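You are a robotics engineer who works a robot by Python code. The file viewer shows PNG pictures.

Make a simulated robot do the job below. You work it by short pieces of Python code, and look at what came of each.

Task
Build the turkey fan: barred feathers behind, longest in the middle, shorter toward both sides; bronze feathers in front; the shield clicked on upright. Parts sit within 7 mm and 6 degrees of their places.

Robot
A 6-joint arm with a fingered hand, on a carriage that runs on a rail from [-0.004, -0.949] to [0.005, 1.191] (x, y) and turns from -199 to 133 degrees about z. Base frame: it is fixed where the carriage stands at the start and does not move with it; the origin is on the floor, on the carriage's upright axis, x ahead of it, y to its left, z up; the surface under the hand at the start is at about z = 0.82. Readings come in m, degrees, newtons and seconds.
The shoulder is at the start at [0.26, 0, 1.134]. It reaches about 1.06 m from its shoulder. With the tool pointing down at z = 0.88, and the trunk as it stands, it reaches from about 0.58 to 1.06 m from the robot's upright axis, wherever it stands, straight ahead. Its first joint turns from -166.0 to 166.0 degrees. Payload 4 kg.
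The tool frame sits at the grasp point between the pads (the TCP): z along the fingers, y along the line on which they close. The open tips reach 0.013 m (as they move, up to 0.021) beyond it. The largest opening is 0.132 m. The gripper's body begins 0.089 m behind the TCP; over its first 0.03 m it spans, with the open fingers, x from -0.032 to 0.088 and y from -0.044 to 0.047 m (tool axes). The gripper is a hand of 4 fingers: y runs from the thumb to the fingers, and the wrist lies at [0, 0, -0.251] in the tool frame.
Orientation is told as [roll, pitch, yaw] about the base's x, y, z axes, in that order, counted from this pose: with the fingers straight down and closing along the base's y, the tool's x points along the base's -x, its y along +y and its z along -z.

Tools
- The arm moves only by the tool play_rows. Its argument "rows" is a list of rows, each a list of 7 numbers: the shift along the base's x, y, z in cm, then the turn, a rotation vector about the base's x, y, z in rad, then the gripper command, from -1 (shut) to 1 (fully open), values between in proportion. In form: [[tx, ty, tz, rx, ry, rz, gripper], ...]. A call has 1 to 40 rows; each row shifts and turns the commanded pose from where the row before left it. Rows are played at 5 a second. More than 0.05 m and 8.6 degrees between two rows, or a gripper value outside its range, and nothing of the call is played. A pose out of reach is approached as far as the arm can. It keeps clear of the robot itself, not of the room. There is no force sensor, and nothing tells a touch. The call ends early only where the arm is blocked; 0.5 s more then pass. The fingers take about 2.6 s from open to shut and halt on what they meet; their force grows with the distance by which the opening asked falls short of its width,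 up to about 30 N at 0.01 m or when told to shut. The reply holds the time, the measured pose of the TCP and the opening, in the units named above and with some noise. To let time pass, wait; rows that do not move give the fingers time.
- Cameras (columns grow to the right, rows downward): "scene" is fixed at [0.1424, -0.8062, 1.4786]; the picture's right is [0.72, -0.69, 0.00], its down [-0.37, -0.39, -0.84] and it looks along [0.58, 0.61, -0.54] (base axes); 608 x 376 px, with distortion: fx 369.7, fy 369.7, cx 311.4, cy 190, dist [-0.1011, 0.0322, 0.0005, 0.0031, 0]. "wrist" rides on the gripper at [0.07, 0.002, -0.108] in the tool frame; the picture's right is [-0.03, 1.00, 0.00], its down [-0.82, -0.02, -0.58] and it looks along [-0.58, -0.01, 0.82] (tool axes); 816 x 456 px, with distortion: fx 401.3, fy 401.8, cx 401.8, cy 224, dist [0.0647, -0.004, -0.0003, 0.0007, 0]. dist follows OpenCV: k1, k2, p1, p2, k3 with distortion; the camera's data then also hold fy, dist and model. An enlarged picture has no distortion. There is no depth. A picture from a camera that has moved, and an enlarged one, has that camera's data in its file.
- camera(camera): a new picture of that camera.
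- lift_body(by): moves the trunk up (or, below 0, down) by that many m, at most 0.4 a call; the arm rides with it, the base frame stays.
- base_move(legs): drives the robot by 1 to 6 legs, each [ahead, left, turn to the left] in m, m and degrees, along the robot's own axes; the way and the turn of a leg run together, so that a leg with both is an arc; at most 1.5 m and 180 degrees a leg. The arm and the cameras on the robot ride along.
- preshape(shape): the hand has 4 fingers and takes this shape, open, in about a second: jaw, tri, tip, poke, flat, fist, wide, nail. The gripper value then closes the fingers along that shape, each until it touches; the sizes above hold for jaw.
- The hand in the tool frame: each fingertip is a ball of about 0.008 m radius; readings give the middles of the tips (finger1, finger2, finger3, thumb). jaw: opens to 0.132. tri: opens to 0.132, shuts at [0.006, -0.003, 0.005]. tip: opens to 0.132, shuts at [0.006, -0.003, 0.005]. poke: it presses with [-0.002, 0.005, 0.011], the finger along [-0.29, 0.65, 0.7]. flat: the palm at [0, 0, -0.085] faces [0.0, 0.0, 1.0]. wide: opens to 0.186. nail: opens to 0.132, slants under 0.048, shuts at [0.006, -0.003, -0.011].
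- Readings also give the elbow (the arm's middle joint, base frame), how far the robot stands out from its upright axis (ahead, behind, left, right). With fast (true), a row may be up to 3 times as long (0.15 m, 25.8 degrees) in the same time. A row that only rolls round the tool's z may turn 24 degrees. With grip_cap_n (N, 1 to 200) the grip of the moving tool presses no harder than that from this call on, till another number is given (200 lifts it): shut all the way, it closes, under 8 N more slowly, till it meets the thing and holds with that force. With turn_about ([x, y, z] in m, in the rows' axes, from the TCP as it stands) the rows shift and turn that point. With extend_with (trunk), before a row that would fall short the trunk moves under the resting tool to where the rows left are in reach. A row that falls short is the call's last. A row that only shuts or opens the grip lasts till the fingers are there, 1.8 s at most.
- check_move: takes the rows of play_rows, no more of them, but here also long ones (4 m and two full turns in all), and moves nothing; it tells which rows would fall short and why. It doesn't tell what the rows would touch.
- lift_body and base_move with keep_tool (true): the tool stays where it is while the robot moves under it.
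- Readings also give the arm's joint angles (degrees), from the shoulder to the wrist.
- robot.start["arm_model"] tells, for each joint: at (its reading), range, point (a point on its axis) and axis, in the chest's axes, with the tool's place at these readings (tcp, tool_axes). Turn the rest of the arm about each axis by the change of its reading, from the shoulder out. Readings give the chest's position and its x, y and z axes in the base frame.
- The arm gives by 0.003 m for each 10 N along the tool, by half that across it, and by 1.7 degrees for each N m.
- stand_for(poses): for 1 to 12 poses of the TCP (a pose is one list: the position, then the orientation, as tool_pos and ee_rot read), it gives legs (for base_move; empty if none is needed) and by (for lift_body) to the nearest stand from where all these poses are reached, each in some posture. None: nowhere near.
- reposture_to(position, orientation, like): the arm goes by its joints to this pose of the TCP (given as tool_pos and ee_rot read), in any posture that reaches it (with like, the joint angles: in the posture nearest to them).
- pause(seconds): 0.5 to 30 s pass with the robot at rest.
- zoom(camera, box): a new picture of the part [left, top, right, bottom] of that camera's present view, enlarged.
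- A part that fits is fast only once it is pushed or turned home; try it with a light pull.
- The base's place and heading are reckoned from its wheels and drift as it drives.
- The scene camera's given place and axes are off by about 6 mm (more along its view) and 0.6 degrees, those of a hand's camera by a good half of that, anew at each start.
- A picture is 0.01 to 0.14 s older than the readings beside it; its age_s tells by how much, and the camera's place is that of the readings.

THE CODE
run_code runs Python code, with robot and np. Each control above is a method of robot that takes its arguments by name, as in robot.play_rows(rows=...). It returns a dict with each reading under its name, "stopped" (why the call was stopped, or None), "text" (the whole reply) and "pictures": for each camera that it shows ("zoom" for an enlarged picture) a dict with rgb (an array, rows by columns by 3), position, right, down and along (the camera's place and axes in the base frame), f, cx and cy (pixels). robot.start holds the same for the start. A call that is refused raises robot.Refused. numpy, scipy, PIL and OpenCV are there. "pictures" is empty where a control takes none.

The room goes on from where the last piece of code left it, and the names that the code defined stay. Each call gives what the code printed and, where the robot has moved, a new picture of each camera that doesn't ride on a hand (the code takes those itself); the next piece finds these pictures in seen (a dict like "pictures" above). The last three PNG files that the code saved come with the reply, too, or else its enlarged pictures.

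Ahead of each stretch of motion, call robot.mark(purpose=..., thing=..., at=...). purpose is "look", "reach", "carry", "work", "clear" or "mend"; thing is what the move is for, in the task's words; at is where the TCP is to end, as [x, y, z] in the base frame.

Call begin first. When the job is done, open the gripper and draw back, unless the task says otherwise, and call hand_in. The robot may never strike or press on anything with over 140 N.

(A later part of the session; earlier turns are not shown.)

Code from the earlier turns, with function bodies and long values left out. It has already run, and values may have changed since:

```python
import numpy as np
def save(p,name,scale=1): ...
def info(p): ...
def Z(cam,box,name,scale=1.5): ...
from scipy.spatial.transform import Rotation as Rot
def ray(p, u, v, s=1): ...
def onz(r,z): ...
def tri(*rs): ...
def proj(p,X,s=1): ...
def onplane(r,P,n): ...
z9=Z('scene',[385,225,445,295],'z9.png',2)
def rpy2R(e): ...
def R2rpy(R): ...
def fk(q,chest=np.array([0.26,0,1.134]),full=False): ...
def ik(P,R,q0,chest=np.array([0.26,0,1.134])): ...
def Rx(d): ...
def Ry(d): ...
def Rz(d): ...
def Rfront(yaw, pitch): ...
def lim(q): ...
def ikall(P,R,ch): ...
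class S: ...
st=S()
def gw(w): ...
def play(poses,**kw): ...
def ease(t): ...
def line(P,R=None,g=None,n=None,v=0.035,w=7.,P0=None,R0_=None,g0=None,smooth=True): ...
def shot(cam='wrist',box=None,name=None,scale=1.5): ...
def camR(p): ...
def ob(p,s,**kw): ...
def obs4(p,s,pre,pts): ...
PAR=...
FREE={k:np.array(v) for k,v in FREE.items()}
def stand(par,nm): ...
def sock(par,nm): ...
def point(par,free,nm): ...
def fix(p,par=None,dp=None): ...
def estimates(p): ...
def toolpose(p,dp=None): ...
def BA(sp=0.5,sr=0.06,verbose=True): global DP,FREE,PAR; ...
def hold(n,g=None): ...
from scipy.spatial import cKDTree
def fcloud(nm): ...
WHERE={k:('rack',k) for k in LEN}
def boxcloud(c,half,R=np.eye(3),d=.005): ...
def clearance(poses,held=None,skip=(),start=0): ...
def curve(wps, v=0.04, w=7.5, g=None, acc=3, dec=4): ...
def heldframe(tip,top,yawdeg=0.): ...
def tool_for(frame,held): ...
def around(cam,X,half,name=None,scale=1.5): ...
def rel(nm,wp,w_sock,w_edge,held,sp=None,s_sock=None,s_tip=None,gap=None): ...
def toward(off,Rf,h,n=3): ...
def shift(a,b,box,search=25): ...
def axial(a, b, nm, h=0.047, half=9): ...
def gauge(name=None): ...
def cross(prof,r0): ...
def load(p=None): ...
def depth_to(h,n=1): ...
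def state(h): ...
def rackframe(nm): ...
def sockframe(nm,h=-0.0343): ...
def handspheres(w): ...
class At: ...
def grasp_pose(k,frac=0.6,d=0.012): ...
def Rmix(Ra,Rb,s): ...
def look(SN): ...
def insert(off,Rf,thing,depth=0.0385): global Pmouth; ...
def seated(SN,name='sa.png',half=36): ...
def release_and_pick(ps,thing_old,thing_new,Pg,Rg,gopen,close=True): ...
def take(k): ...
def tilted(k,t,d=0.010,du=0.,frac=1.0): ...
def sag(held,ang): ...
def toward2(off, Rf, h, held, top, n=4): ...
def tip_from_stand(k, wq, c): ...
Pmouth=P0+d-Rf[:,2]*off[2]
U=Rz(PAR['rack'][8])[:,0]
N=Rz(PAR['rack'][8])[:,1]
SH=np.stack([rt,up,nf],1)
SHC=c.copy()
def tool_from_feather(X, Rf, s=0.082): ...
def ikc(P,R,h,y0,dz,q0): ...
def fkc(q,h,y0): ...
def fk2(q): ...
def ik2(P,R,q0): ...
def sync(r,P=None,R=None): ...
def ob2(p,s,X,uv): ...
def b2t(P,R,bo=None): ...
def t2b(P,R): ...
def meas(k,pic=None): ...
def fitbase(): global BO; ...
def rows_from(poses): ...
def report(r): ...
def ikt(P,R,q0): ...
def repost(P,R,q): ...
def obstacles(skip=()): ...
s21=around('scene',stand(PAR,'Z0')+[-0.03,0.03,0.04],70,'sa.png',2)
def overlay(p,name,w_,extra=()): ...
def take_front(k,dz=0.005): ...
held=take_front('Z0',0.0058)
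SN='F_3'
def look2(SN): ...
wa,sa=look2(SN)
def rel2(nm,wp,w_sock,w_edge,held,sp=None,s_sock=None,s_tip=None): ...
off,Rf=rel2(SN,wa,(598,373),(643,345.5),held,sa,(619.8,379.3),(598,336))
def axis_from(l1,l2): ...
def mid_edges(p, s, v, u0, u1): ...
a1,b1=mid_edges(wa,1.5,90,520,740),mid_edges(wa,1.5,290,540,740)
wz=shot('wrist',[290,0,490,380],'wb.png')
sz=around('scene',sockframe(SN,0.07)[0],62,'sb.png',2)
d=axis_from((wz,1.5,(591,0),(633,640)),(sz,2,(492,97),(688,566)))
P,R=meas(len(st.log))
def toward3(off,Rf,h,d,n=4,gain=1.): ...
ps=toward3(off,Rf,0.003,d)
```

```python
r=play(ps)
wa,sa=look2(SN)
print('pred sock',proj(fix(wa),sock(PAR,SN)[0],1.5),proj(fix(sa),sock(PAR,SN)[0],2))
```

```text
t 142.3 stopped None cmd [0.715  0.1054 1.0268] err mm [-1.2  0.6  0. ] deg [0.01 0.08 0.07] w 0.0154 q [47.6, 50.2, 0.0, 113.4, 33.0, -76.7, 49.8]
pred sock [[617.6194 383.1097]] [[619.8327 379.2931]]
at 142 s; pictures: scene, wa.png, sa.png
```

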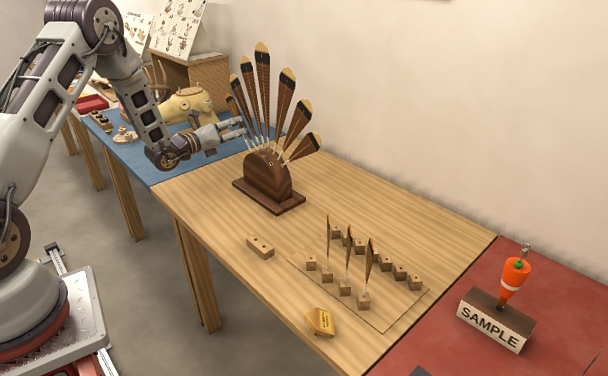

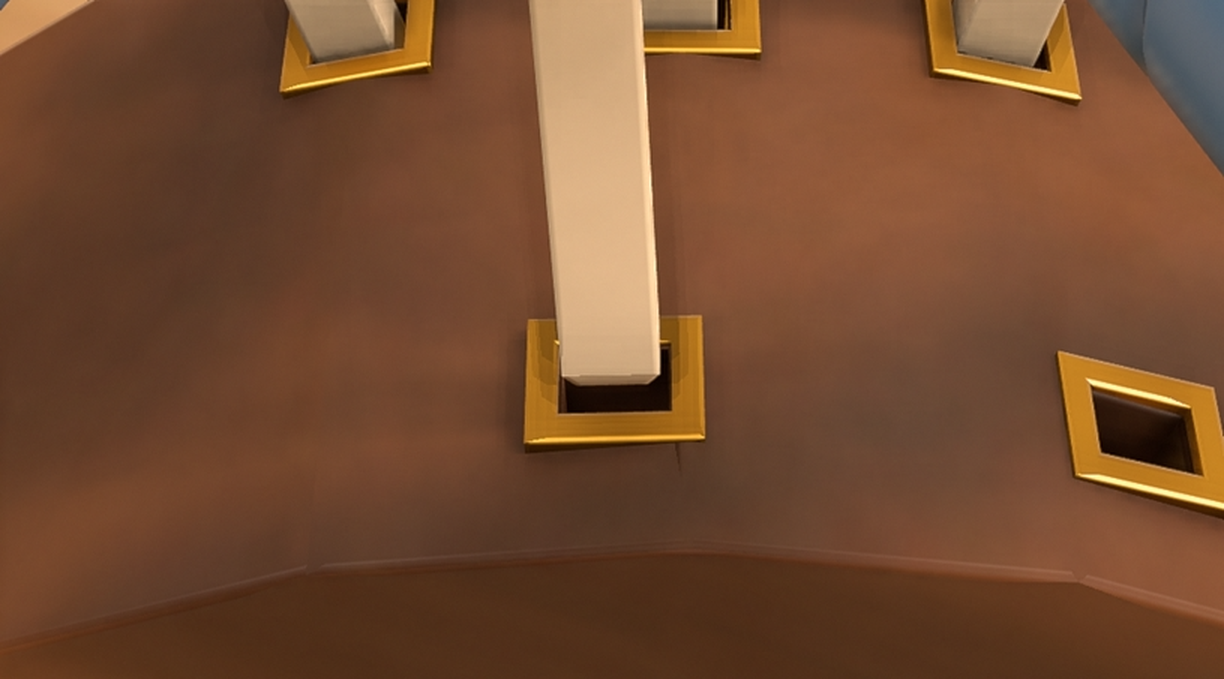

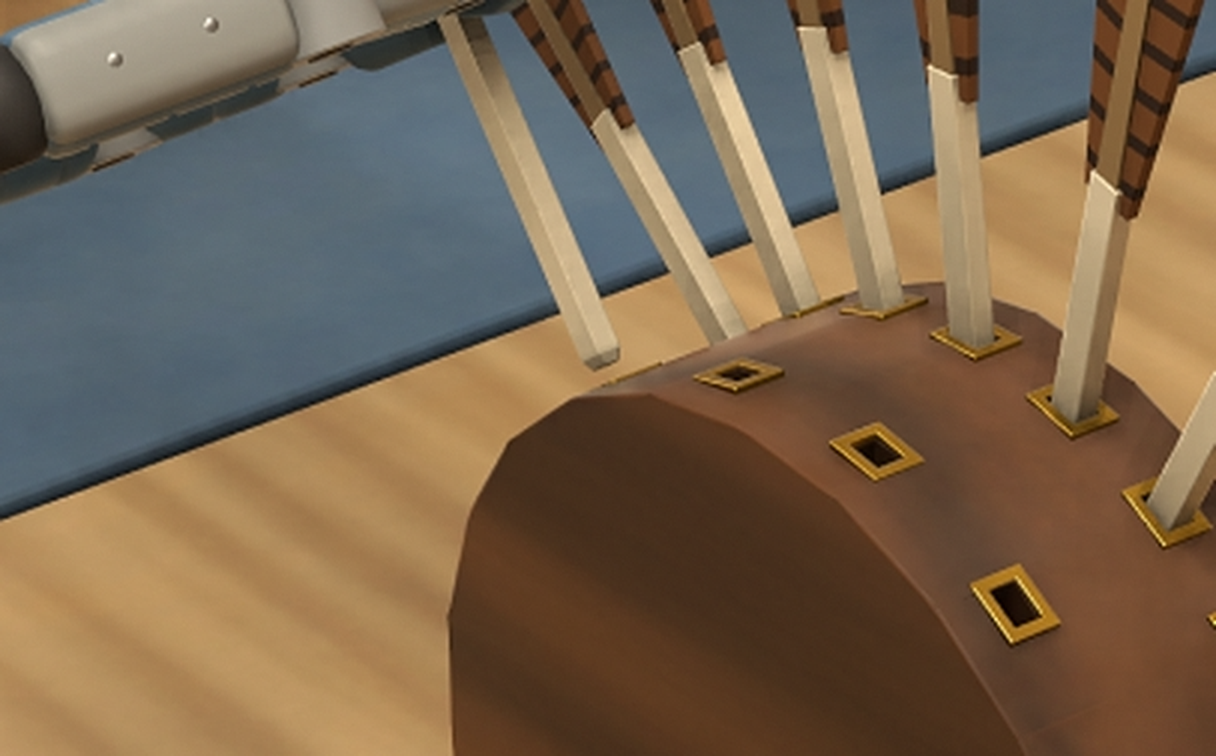

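```python
off,Rf=rel2(SN,wa,(615,378),(611.5,375.5),held,sa,(619.8,379.3),(604,364))
def enter(off,Rf,thing):
    global Pmouth
    P0=st.P.copy();d=Rf@np.array([-off[0],-off[1],0]);Pmouth=P0+d-Rf[:,2]*off[2]
    robot.mark(purpose='work',thing=thing,at=(Pmouth-Rf[:,2]*0.0375).tolist())
    return play([(Pmouth+Rf[:,2]*h,st.R.copy(),st.g) for h in ((0.5*off[2]+0.001,) if off[2]>0.005 else ())+(0.002,-0.001,-0.004)])
r=enter(off,Rf,'bronze feather')
wa=around('wrist',sock(PAR,SN)[0],85,'wa.png',1)
```

```text
sock vs model [ 0.17 -0.39 -0.  ] gap kin 5.0 offset u,n,s [-0.04  2.87  5.06]
gap scene 3.0 resid px [ 0.6 -0.4] offset [0.04 1.39 3.06]
tip in tool [-83.0595   3.5337   3.62  ]
t 143.3 stopped None cmd [0.7164 0.1015 1.0209] err mm [ 0.2 -0.5 -0.6] deg [0.04 0.1  0.01] w 0.0154 q [48.2, 51.0, 0.0, 113.2, 32.4, -77.1, 50.3]
at 143 s; pictures: scene, wa.png
```

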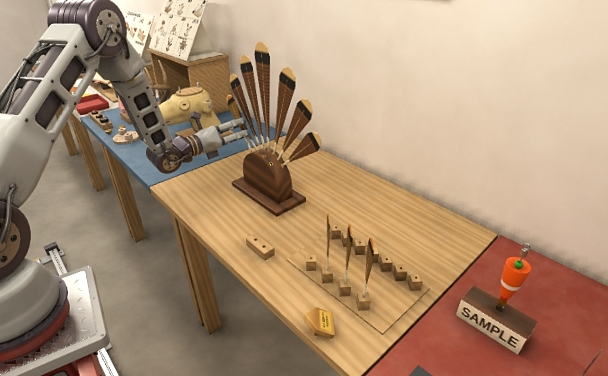

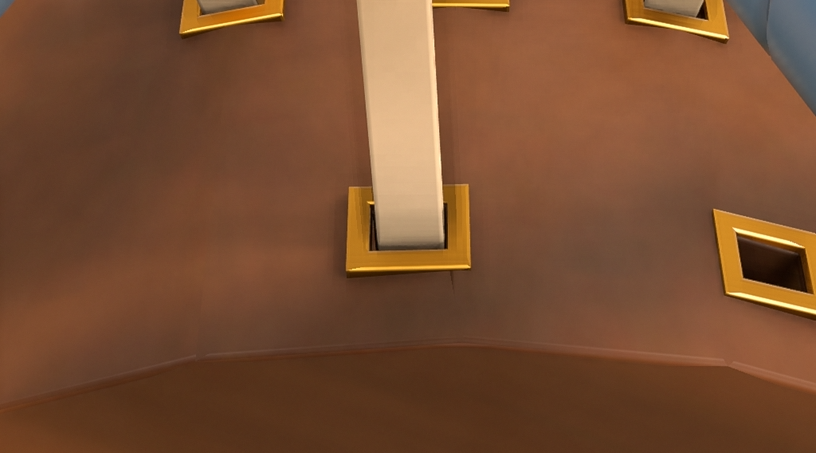

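```python
def press(depth=0.037):
    return play([(Pmouth+Rf[:,2]*h,st.R.copy(),st.g) for h in (-0.009,-0.017,-0.025,-0.032,-0.0355,-depth)])
wbefore=shot('wrist',[290,170,490,330])
r=press();print(r['fingertips'])
wq=shot('wrist',[290,170,490,330],'wa.png')
print('feather in hand moved px',shift(wbefore,wq,(385,110,440,150)))
p=seated(SN)
print('foot should be at',proj(fix(wq),sockframe(SN,0.0398)[0]+Rf[:,1]*0.001,1.5),'socket',proj(fix(wq),sock(PAR,SN)[0],1.5))
```

```text
t 145.0 stopped None cmd [0.7163 0.0836 0.9932] err mm [-0.1  1.3  0.6] deg [0.04 0.08 0.02] w 0.0155 q [49.8, 54.0, 0.0, 113.5, 30.4, -79.7, 52.4]
[[0.0171, 0.0171, 0.0039], [-0.0176, 0.0098, 0.0049], [-0.0186, -0.0076, 0.0054], [0.0186, -0.0171, 0.0042]]
feather in hand moved px (array([ 0.6251, -2.8064], dtype=float32), 0.9857187271118164)
foot should be at [[635.6878 227.2254]] socket [[656.8659 567.415 ]]
at 145 s; pictures: scene, wa.png, sa.png
```

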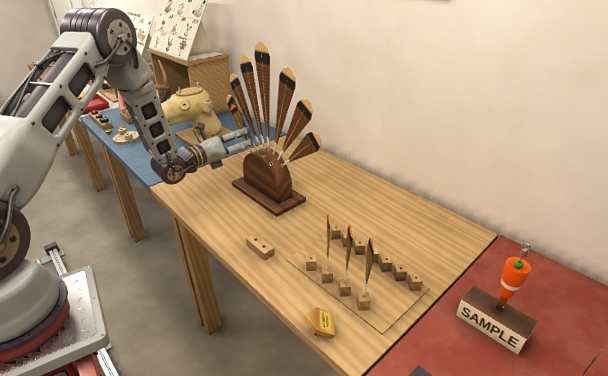

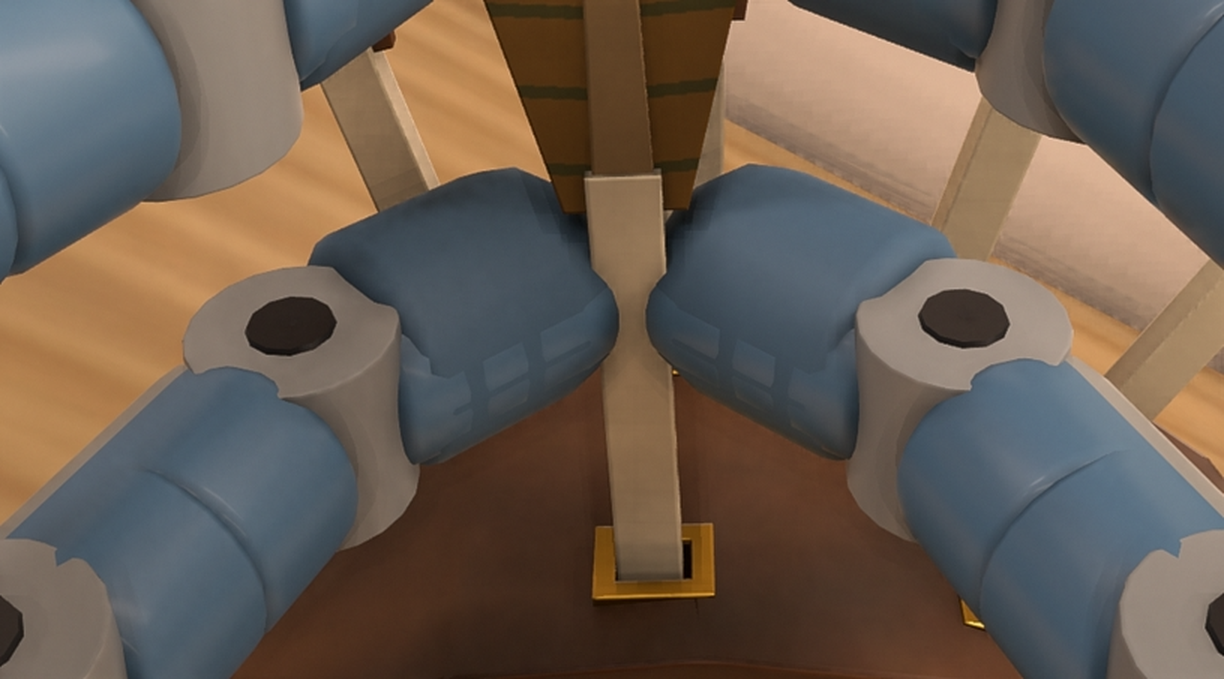

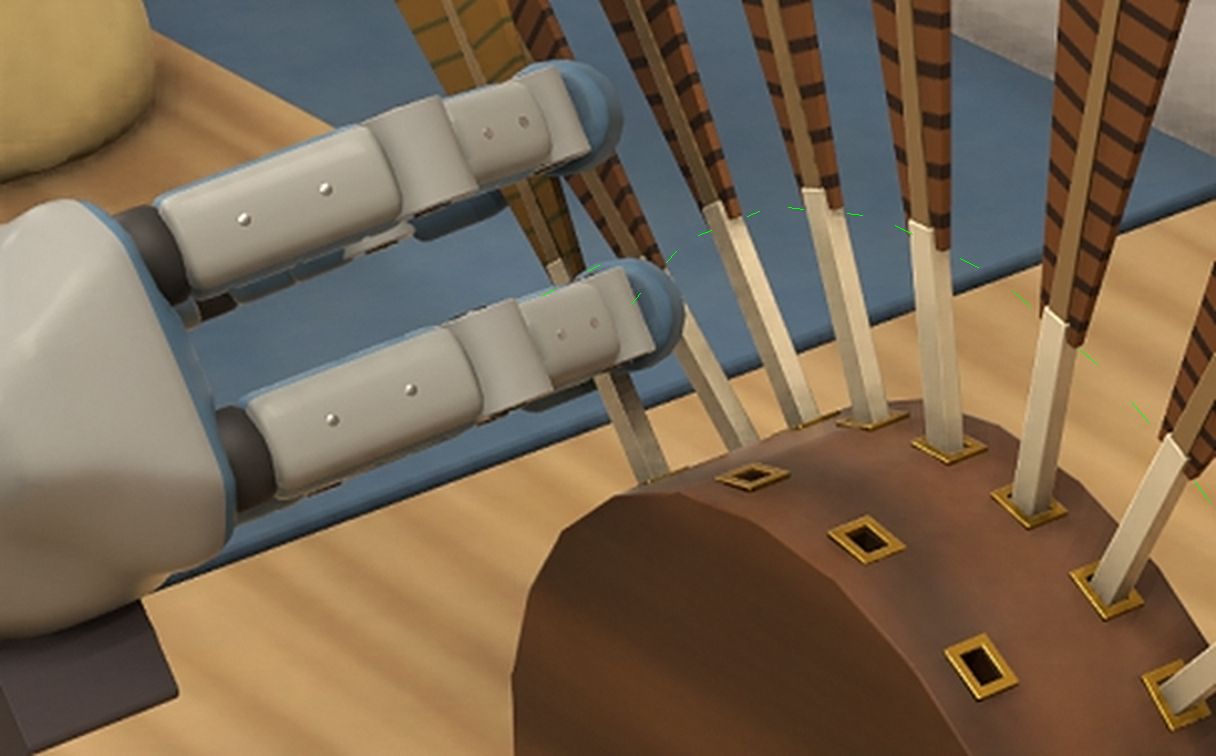

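```python
WHERE['Z0']=('sock','F_3')
LEAN={}
for k,(p_,c_) in {'Z0':(s21,(778,18)),'Z1':(s21,(917,113)),'Z2':(s21,(1104,215)),'Z3':(z9,(137,141))}.items():
    X=onplane(ray(fix(p_),*c_,2),stand(PAR,k),U);LEAN[k]=(X-stand(PAR,k))@N/(X[2]-stand(PAR,k)[2]+0.014);print(k,(X-stand(PAR,k))@N*1e3,X[2]-stand(PAR,k)[2],LEAN[k]*0.068e3)
def zgrasp(k):
    P,R=tool_from_feather(stand(PAR,k)-[0,0,.028],Rz(PAR['rack'][8]));return P+N*LEAN[k]*0.068,R
gz=gw(0.036)
def to_next(k):
    Pg,Rg=zgrasp(k);Ra=st.R.copy();P0=st.P.copy();Ppre=Pg-Rg[:,2]*0.028
    with At((st.P,st.R,gz)):
        Pb=P0+[-0.04,0,0];Pc=Pg-Rg[:,2]*0.058+[0,0.012,0.015]
        mid=0.5*(Pb+Pc);mid[2]=max(mid[2],0.965)
        ps=curve([(Pb,Ra),(mid,Rmix(Ra,Rg,0.5)),(Pc,Rmix(Ra,Rg,0.96)),(Ppre,Rg)],v=0.04)
        clearance(ps);Q=np.array([ikt(p,R_,st.last['joint angles'])[0] for p,R_,g in ps]);print(Q.min(0),Q.max(0))
    return ps,Pg,Rg
ps,Pg,Rg=to_next('Z1')
print(robot.check_move(rows=rows_from(ps))['text'])
```

```text
Z0 -1.8710845021824685 0.15889242905044532 -0.7359127686920547
Z1 2.4116292130755084 0.15914480126981634 0.9471308713080169
Z2 -1.4683179445728474 0.15959825527080052 -0.5751533624298343
Z3 0.08389681218042966 0.1633811712978811 0.0321622818618594
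17 rows; [(('hand', 'Z0'), 7, 0), (('hand', 'mount'), 22, 0), (('hand', 'B3'), 24, 0), (('hand', 'Z1'), 24, 16), (('hand', 'B0'), 26, 0), (('hand', 'B1'), 26, 0), (('hand', 'stands'), 28, 16)]
[  47.    52.6    0.   114.5   30.6 -105.2   52.8] [ 86.8  63.8   0.  136.6  42.1 -80.6  99.7]
every row is in reach
fingertips at the last pose, as now bent (base frame): [[0.57, -0.38, 0.93], [0.575, -0.376, 0.894], [0.586, -0.363, 0.894], [0.592, -0.354, 0.931]]
at 145 s; pictures: scene
```

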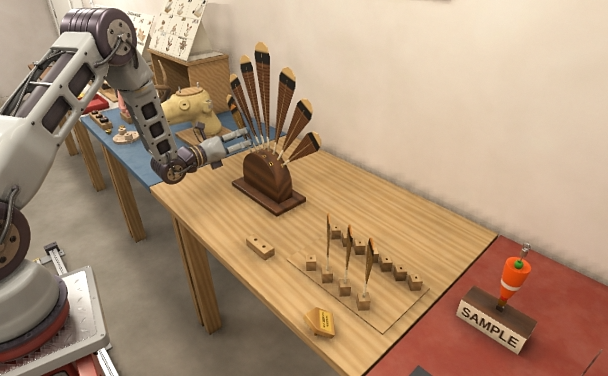

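```python
def shieldcloud():
    pts=[]
    for v in np.arange(-.047,.0211,.003):
        hw=0.029 if v>-.021 else 0.029*(v+.048)/.027
        for u in np.linspace(-hw,hw,max(2,int(hw/.0015))):
            for n in (0,-.007,-.014): pts.append([u,v,n])
    for sg in (-1,1):
        for n in np.arange(-.014,-.031,-.003): pts.append([sg*.018,-.009,n])
    return np.array(pts)
SHP=shieldcloud();SHON=True
_obst2=obstacles
def obstacles(skip=()):
    O=_obst2(skip)
    if SHON and 'shield' not in skip: O['shield']=cKDTree(SHP@SH.T+SHC)
    return O
_hs=handspheres
def handspheres(w): return np.vstack([_hs(w),[[-.046,0,z,.01] for z in (-.105,-.118,-.13)]])
def leave(ps,old,new,Pg):
    robot.mark(purpose='clear',thing=old,at=ps[2][0].tolist())
    play([(st.P.copy(),st.R.copy(),gz)])
    robot.mark(purpose='reach',thing=new,at=Pg.tolist())
    return play(ps)
ps,Pg,Rg=to_next('Z1')
r=leave(ps,'bronze feather','second bronze feather',Pg)
def prelook(k):
    wq=around('wrist',stand(PAR,k)+[0,0,0.012],110,'wa.png')
    print([proj(fix(wq),point(PAR,FREE,f'{k}_{i}'),1.5)[0].round(0).tolist() for i in range(4)])
    return wq
wq=prelook('Z1')
```

```text
17 rows; [(('hand', 'Z0'), 7, 0), (('hand', 'mount'), 22, 0), (('hand', 'B3'), 24, 0), (('hand', 'Z1'), 24, 16), (('hand', 'B0'), 26, 0), (('hand', 'B1'), 26, 0), (('hand', 'stands'), 28, 16), (('hand', 'table'), 29, 16)]
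[  47.    52.6    0.   114.5   30.6 -105.2   52.8] [ 86.8  63.8   0.  136.6  42.1 -80.6  99.7]
t 146.4 stopped None cmd [0.7163 0.0836 0.9932] err mm [-0.5  0.8 -0.1] deg [0.   0.18 0.01] w 0.0381 q [49.8, 54.0, 0.0, 113.6, 30.4, -79.7, 52.4]
t 150.3 stopped None cmd [ 0.578  -0.3643  0.9102] err mm [0.1 0.6 0. ] deg [-0.04  0.19  0.23] w 0.0376 q [86.8, 63.7, 0.0, 130.5, 34.0, -101.7, 97.7]
[[468.0, 546.0], [486.0, 360.0], [751.0, 359.0], [761.0, 545.0]]
at 150 s; pictures: scene, wa.png
```

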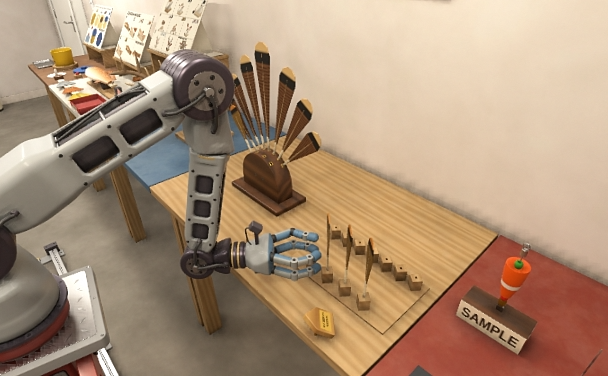

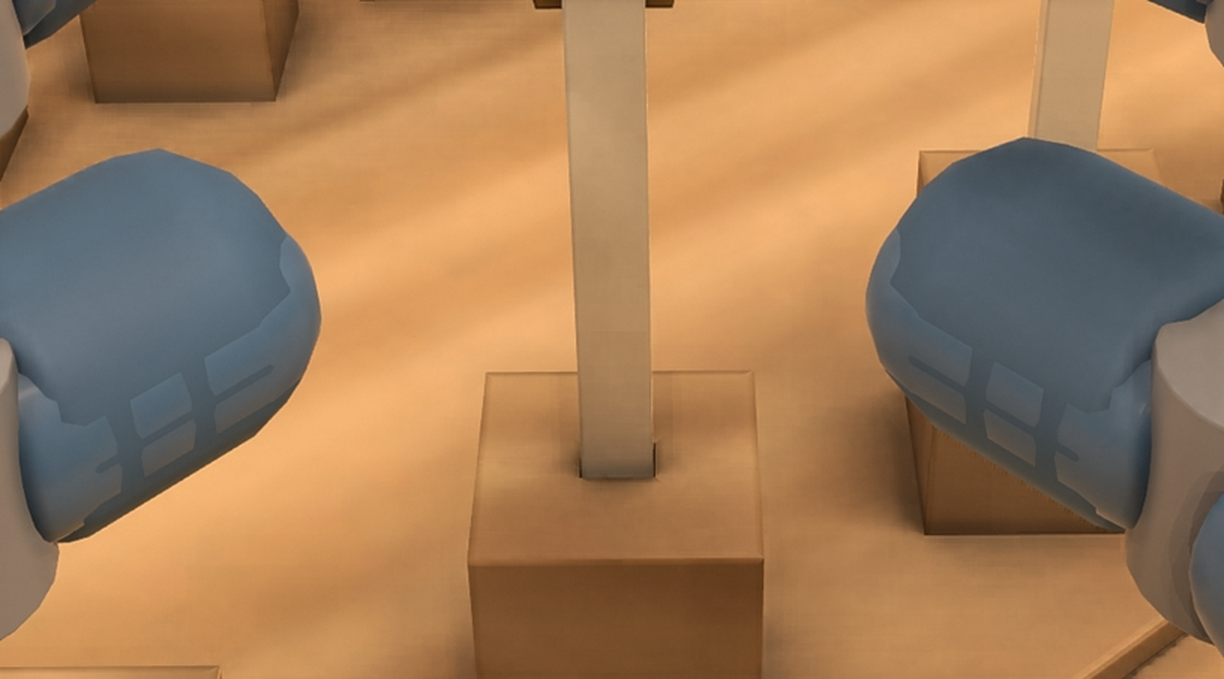

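```python
def grasp_front(k,wq,corners,thing,zf=0.0055):
    for i,q in enumerate(corners): ob2(wq,1.5,point(PAR,FREE,f'{k}_{i}'),q)
    fitbase()
    P,R=toolpose(wq);X=R.T@(stand(PAR,k)+N*LEAN[k]*0.068-P);print('quill in tool',X*1e3)
    Pg=st.P+R@np.array([X[0]+0.054,X[1]-0.0005,X[2]-zf])
    ps=line(Pg,n=5,g=gw(0.034))+[(Pg,st.R.copy(),-1.)]*3
    clearance(ps[:5])
    robot.mark(purpose='reach',thing=thing,at=Pg.tolist())
    r=play(ps);print(r['fingertips'])
    return shot('wrist',[290,90,490,330],'w.png',1)
wg=grasp_front('Z1',wq,[(467,561),(486,373),(753,371),(764,559)],'second bronze feather')
```

```text
base offset [ 0.4708  0.4506 -1.2574 -0.0121] rms 0.5594186588304249 {57: array([-0.18, -0.47, -0.2 , -0.01,  0.01,  0.  ]), 62: array([ 0.58, -0.43,  0.41, -0.01, -0.01, -0.  ])}
quill in tool [-54.4684   0.6416  32.2896]
5 rows; [(('hand', 'Z1'), 6, 4), (('hand', 'stands'), 26, 4), (('hand', 'table'), 29, 4), (('hand', 'Z2'), 30, 4)]
t 153.3 stopped None cmd [ 0.5988 -0.3819  0.9098] err mm [-0.8  0.7 -0.2] deg [-0.1   0.17  0.26] w 0.0144 q [89.1, 63.5, 0.0, 127.3, 31.3, -99.2, 95.4]
[[0.0176, 0.0214, 0.0048], [-0.0181, 0.0112, 0.0062], [-0.0174, -0.0091, 0.0055], [0.0177, -0.0185, 0.0055]]
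at 153 s; pictures: scene, w.png
```

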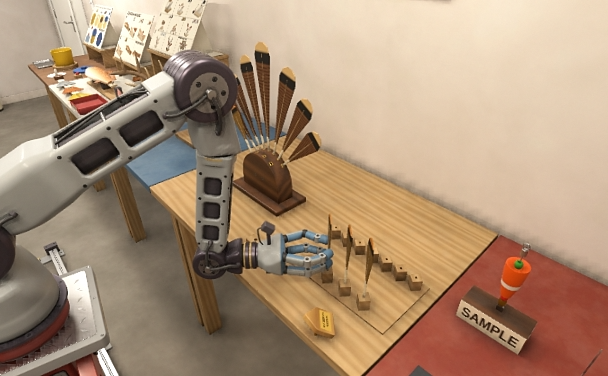

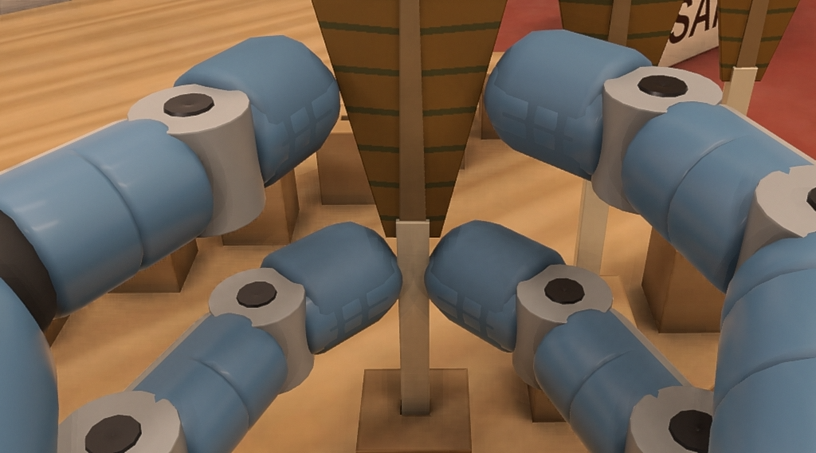

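```python
r=play(hold(2,-1.));print(r['fingertips'])
wg=shot('wrist',[290,90,490,330],'w.png',1)
```

```text
t 154.1 stopped None cmd [ 0.5988 -0.3819  0.9098] err mm [-2.2  2.2 -1. ] deg [0.5  0.66 0.25] w 0.0105 q [89.0, 63.1, 0.0, 127.8, 31.3, -98.5, 95.6]
[[0.0183, 0.0122, 0.0035], [-0.0175, 0.0049, 0.0036], [-0.0183, -0.0052, 0.003], [0.0176, -0.0089, 0.0037]]
at 154 s; pictures: scene, w.png
```

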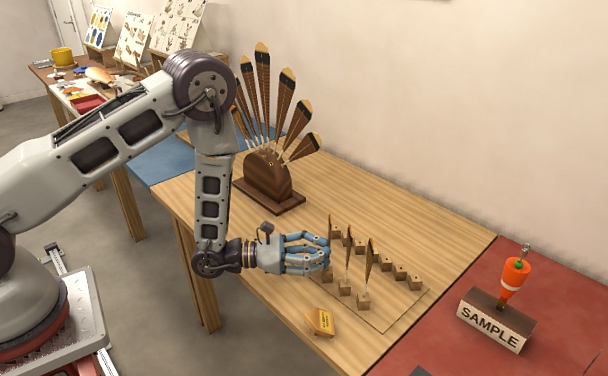

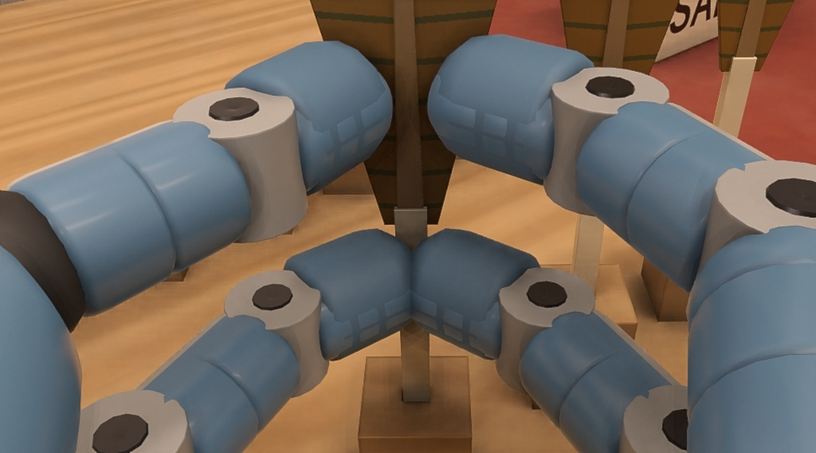

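```python
robot.mark(purpose='mend',thing='second bronze feather',at=(st.P+st.R[:,2]*0.002).tolist())
r=play([(st.P.copy(),st.R.copy(),gw(0.034))]);print(r['fingertips'])
wq=prelook('Z1')
sq=around('scene',stand(PAR,'Z1')+[-0.012,0.012,0.05],36)
overlay(sq,'sa.png',0.034,[stand(PAR,'Z1')+[0,0,s-0.028] for s in (0.028,0.064,0.074,0.1,0.14)]+[point(PAR,FREE,f'Z2_{i}') for i in range(4)])
```

```text
t 155.2 stopped None cmd [ 0.5988 -0.3819  0.9098] err mm [-0.4  0.1 -0.5] deg [-0.04  0.13  0.2 ] w 0.0353 q [89.2, 63.5, 0.0, 127.2, 31.2, -99.1, 95.4]
[[0.0183, 0.0258, 0.0048], [-0.0179, 0.0251, 0.0047], [-0.0171, -0.025, 0.0049], [0.0176, -0.026, 0.0048]]
[[446.0, 585.0], [471.0, 347.0], [771.0, 345.0], [782.0, 583.0]]
at 155 s; pictures: scene, wa.png, sa.png
```

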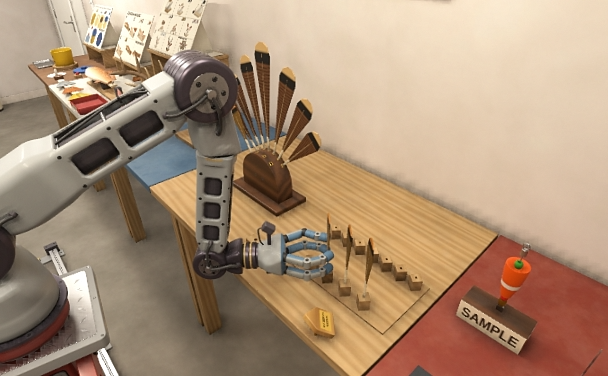

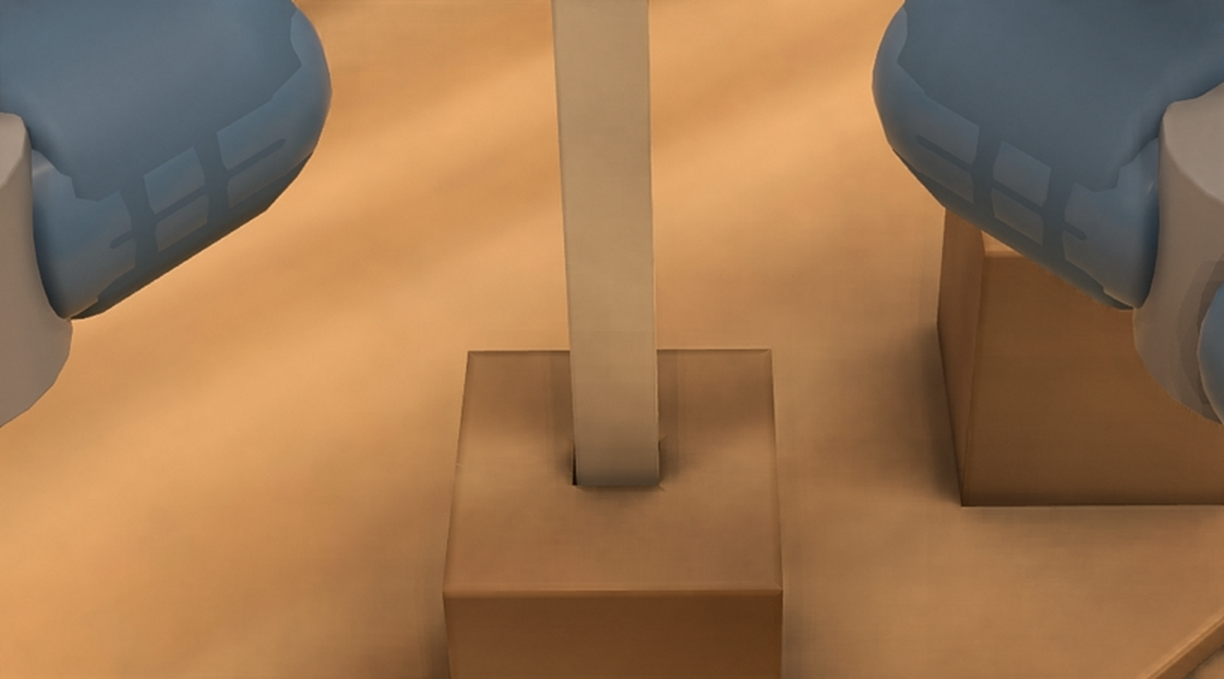

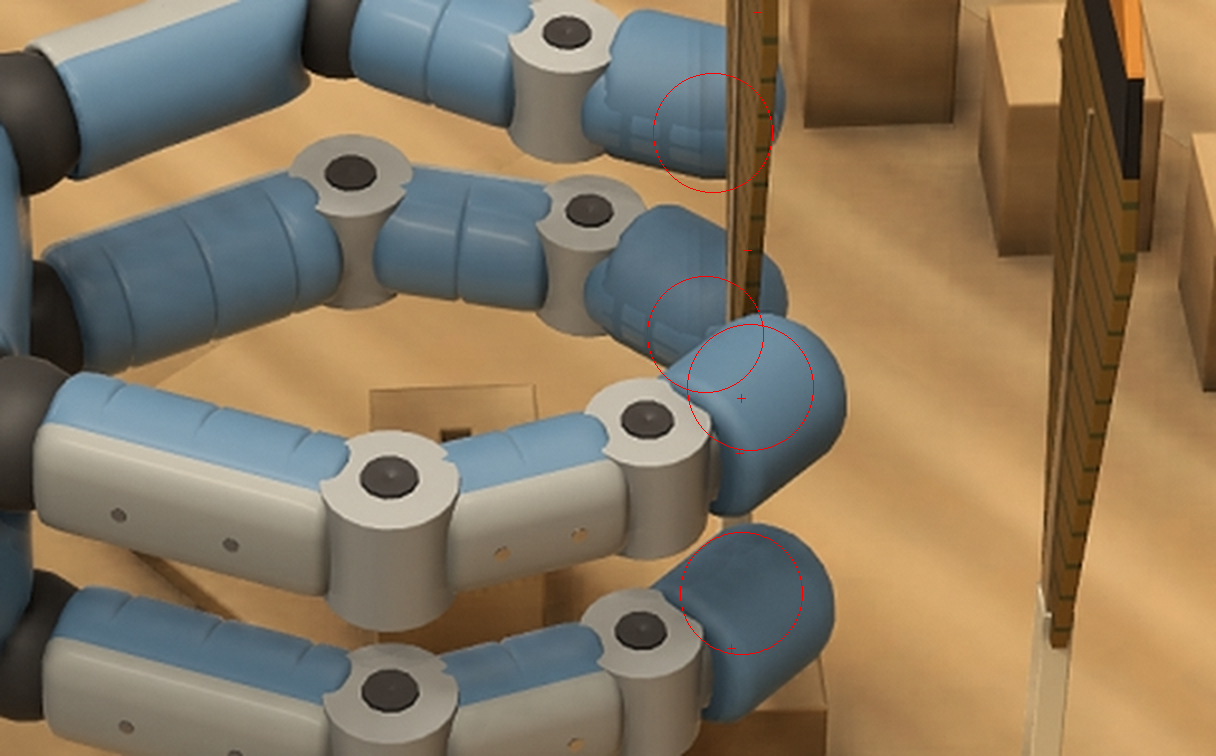

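```python
for i,q in enumerate([(443,594),(468,351),(772,349),(783,590)]): ob2(wq,1.5,point(PAR,FREE,f'Z1_{i}'),q)
fitbase()
P,R=toolpose(wq);X=R.T@(stand(PAR,'Z1')-P);print('stand in tool',X*1e3)
Pg=st.P+R@np.array([0,X[1]-0.0005,0.0026])
r=play(line(Pg,n=2,smooth=False)+[(Pg,st.R.copy(),-1.)]*5);print(r['fingertips'])
wg=shot('wrist',[290,90,490,330],'w.png',1)
sq=around('scene',stand(PAR,'Z1')+[-0.012,0.012,0.05],36,'sa.png',1.5)
```

```text
base offset [ 0.6888  0.1912 -1.408  -0.0069] rms 0.5766436309015366 {62: array([ 0.5 , -0.34,  0.38, -0.01, -0.01, -0.  ]), 65: array([ 0.4 , -0.4 , -0.15,  0.  , -0.  , -0.01])}
stand in tool [-52.7805  -0.3124   6.317 ]
t 157.9 stopped None cmd [ 0.6015 -0.3832  0.9097] err mm [-0.2  0.1 -0.4] deg [-0.05  0.1   0.21] w 0.0141 q [89.3, 63.5, 0.0, 126.8, 31.1, -98.8, 95.2]
[[0.0185, 0.0161, 0.0051], [-0.0174, 0.0077, 0.0049], [-0.017, -0.0076, 0.0049], [0.0181, -0.0178, 0.0042]]
at 158 s; pictures: scene, w.png, sa.png
```

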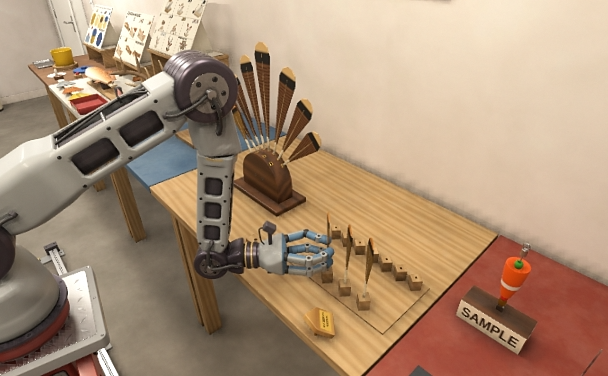

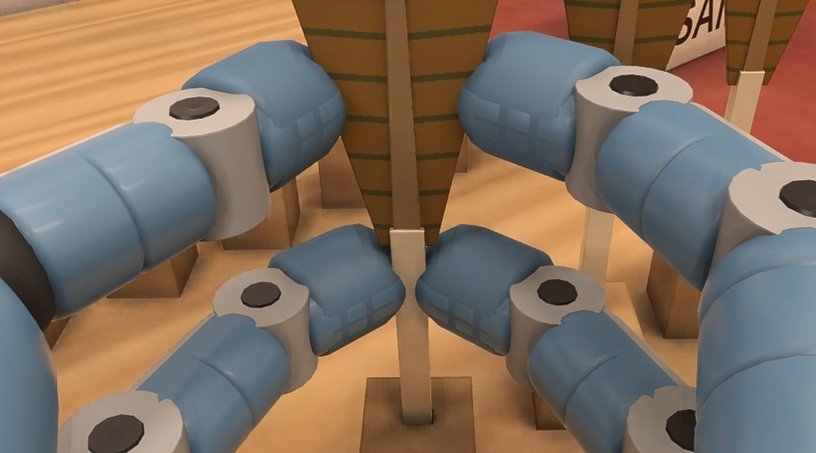

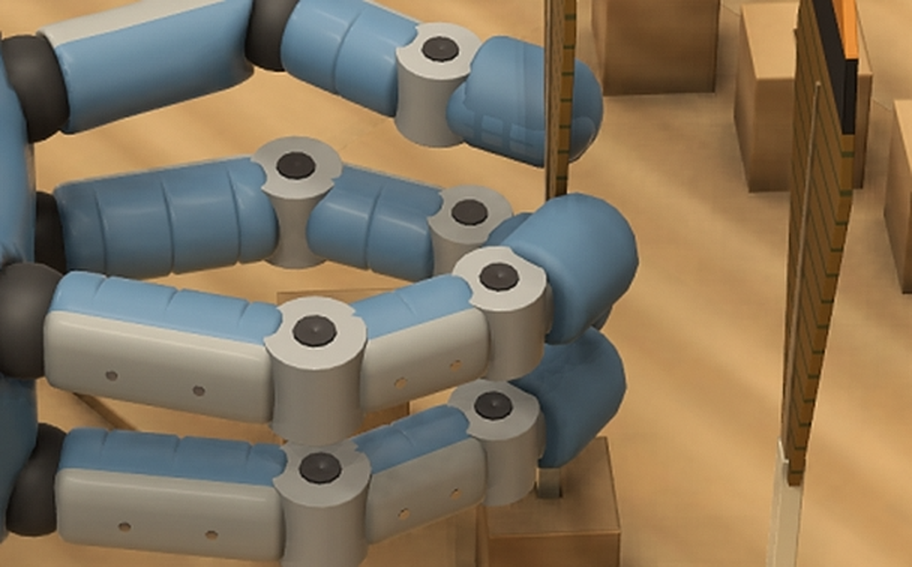

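```python
def take_front(k,ytip,roll=-0.025):
    P,R=meas(len(st.log));X=stand(PAR,k)-[0,0,.028]
    tip=R.T@(X-P);print('tip in tool',tip*1e3)
    WHERE[k]=('hand',None)
    s=np.array([1,roll,0.004]);s/=np.linalg.norm(s);n=np.array([0,0,-1.]);n-=s*(n@s);n/=np.linalg.norm(n)
    return (k,np.array([tip[0]-0.001,ytip,tip[2]-0.0005]),np.stack([np.cross(n,s),n,s],1))
def carry_front(thing):
    Pt,Rt=tool_for(sockframe(SN,0.008),held);ax=sockframe(SN)[1][:,2];print(Pt)
    P0=st.P.copy();Ra=st.R.copy();Pe=Pt+[-0.04,-0.01,0.01]
    def at(s,x,z): return np.array([x,P0[1]+(Pe[1]-P0[1])*s,z])
    ps=curve([(P0+[0,0,0.042],Ra),(at(0.22,0.622,0.995),Rmix(Ra,Rt,0.22)),(at(0.62,0.658,Pe[2]-0.018),Rmix(Ra,Rt,0.62)),(Pe,Rmix(Ra,Rt,0.98)),(Pt,Rt)],v=0.037)
    clearance(ps,held,start=2);Q=np.array([ikt(p,R_,st.last['joint angles'])[0] for p,R_,g in ps]);print(Q.min(0),Q.max(0))
    chk=robot.check_move(rows=rows_from(ps))['text'];print(chk[:200])
    return ps,Pt,ax,chk.startswith('every row')
held=take_front('Z1',0.002);SN='F_2'
ps,Pt,ax,ok=carry_front('second bronze feather')
```

```text
tip in tool [-81.0386   0.6206   4.1103]
[0.7153 0.0429 1.0567]
18 rows; [(('held', 'stands'), 6, 2), (('held', 'mount'), 9, 17), (('hand', 'B0'), 23, 17), (('hand', 'Z0'), 27, 17), (('hand', 'B2'), 27, 17), (('held', 'Z0'), 31, 17), (('hand', 'Z2'), 32, 2), (('held', 'B0'), 32, 17), (('held', 'B2'), 33, 17), (('held', 'Z2'), 37, 2), (('held', 'table'), 37, 2)]
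[ 52.4  41.2   0.  119.6  26.9 -98.3  73.4] [ 89.2  62.5   0.  134.4  31.7 -76.1  95.1]
every row is in reach
fingertips at the last pose, as now bent (base frame): [[0.72, 0.03, 1.078], [0.72, 0.032, 1.042], [0.72, 0.048, 1.039], [0.719, 0.063, 1.073]]
at 158 s; pictures: scene
```

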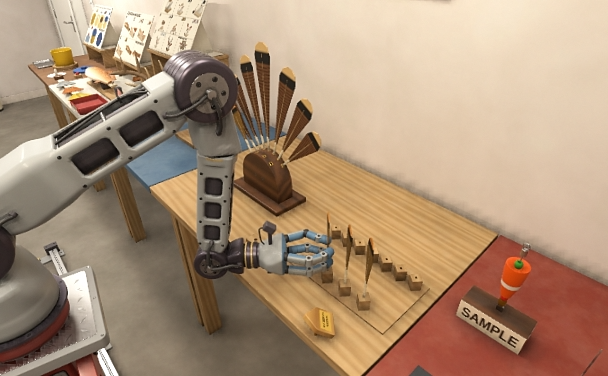

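```python
robot.mark(purpose='carry',thing='second bronze feather',at=(Pt-ax*0.043).tolist())
r=play(ps);print(r['fingertips'])
w23=shot(name='w.png',scale=1)
wa,sa=look2(SN)
print('pred sock',proj(fix(wa),sock(PAR,SN)[0],1.5),proj(fix(sa),sock(PAR,SN)[0],2))
```

```text
t 162.0 stopped None cmd [0.7153 0.0429 1.0567] err mm [-0.4  0.6 -0. ] deg [ 0.12 -0.14  0.11] w 0.0 q [53.9, 44.7, 0.0, 119.6, 26.9, -76.3, 73.6]
[[0.0182, 0.0037, 0.0055], [-0.0176, 0.0041, 0.0044], [-0.0186, -0.0046, 0.0058], [0.0185, -0.006, 0.0053]]
pred sock [[612.0167 383.539 ]] [[616.5018 372.6162]]
at 162 s; pictures: scene, w.png, wa.png, sa.png
```

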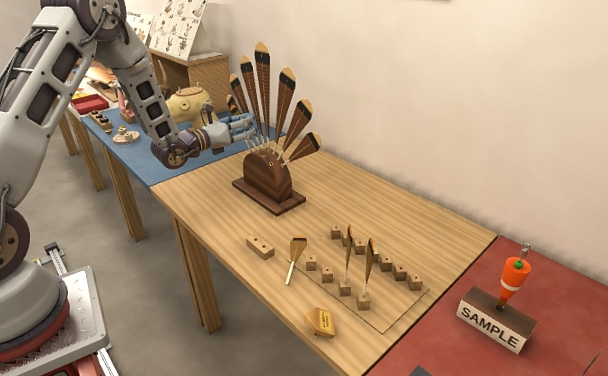

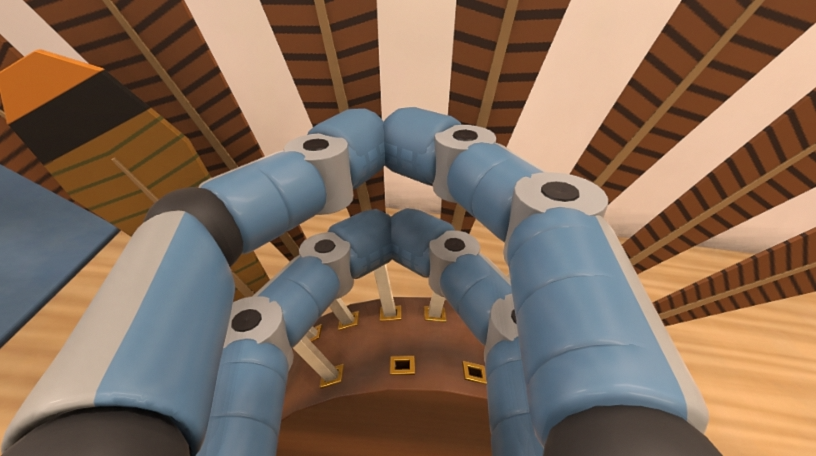

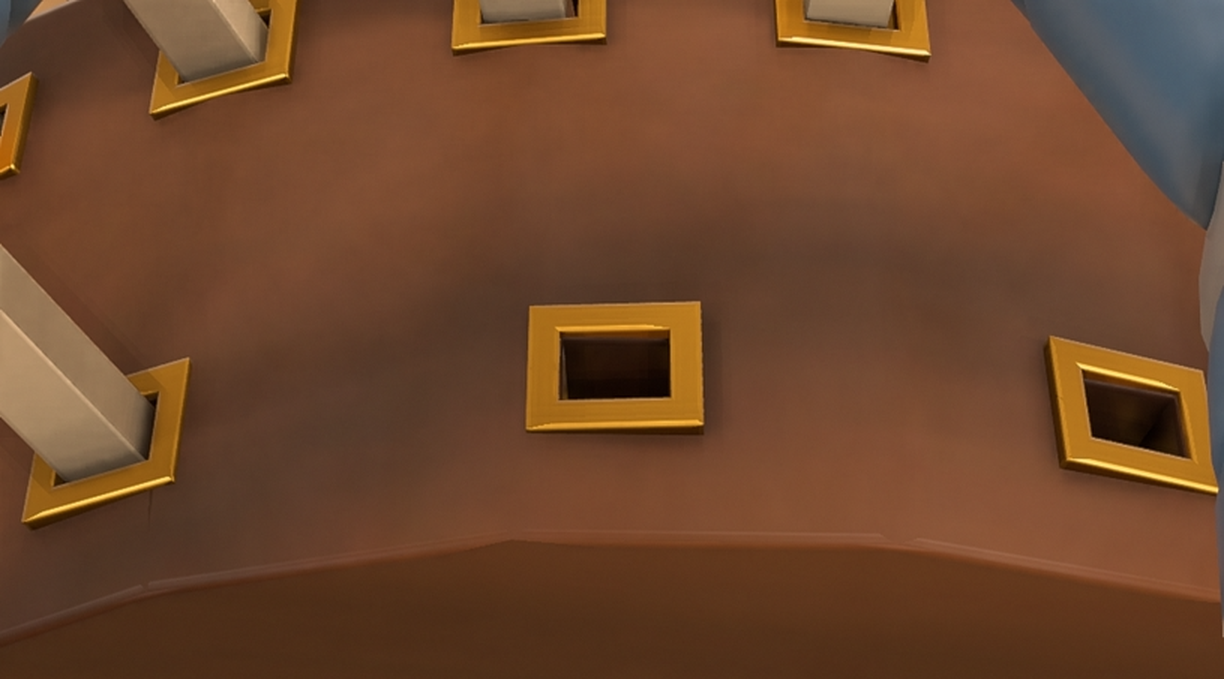

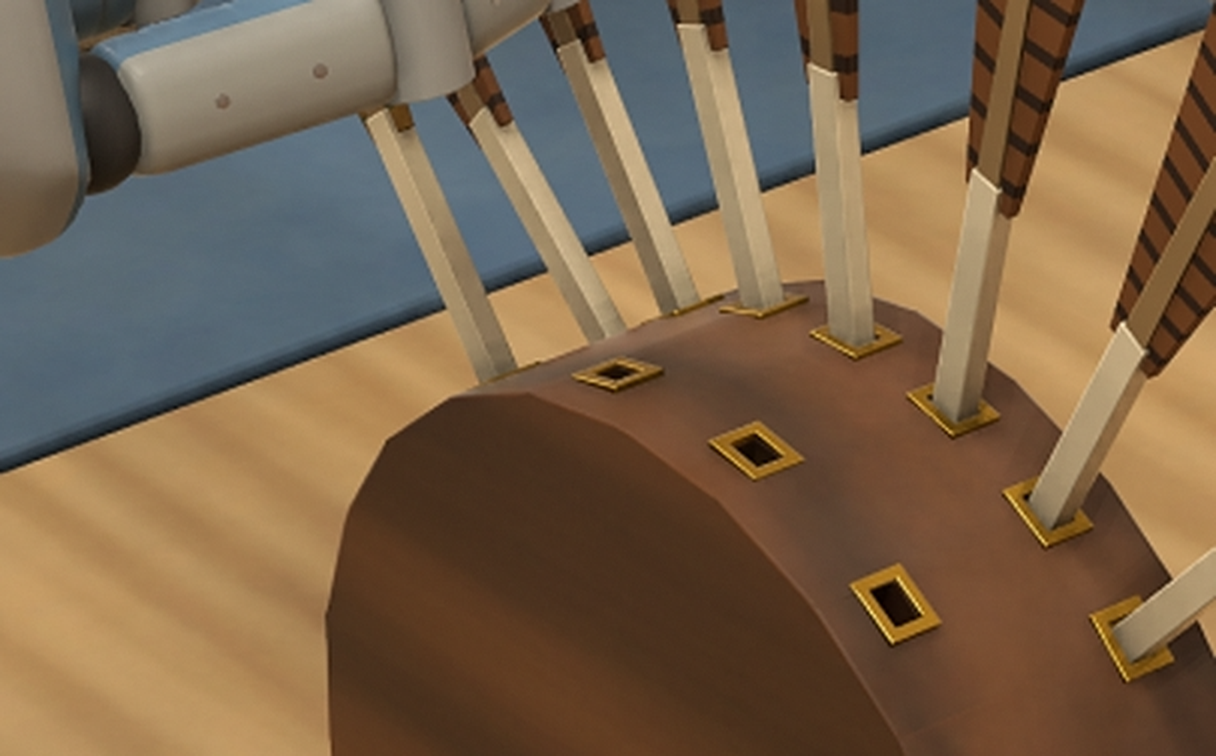

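```python
s30=shot('scene',name='s.png',scale=2)
s31=shot('scene',[255,215,345,300],'sa.png',2)
```

```text
at 162 s; pictures: s.png, sa.png
```

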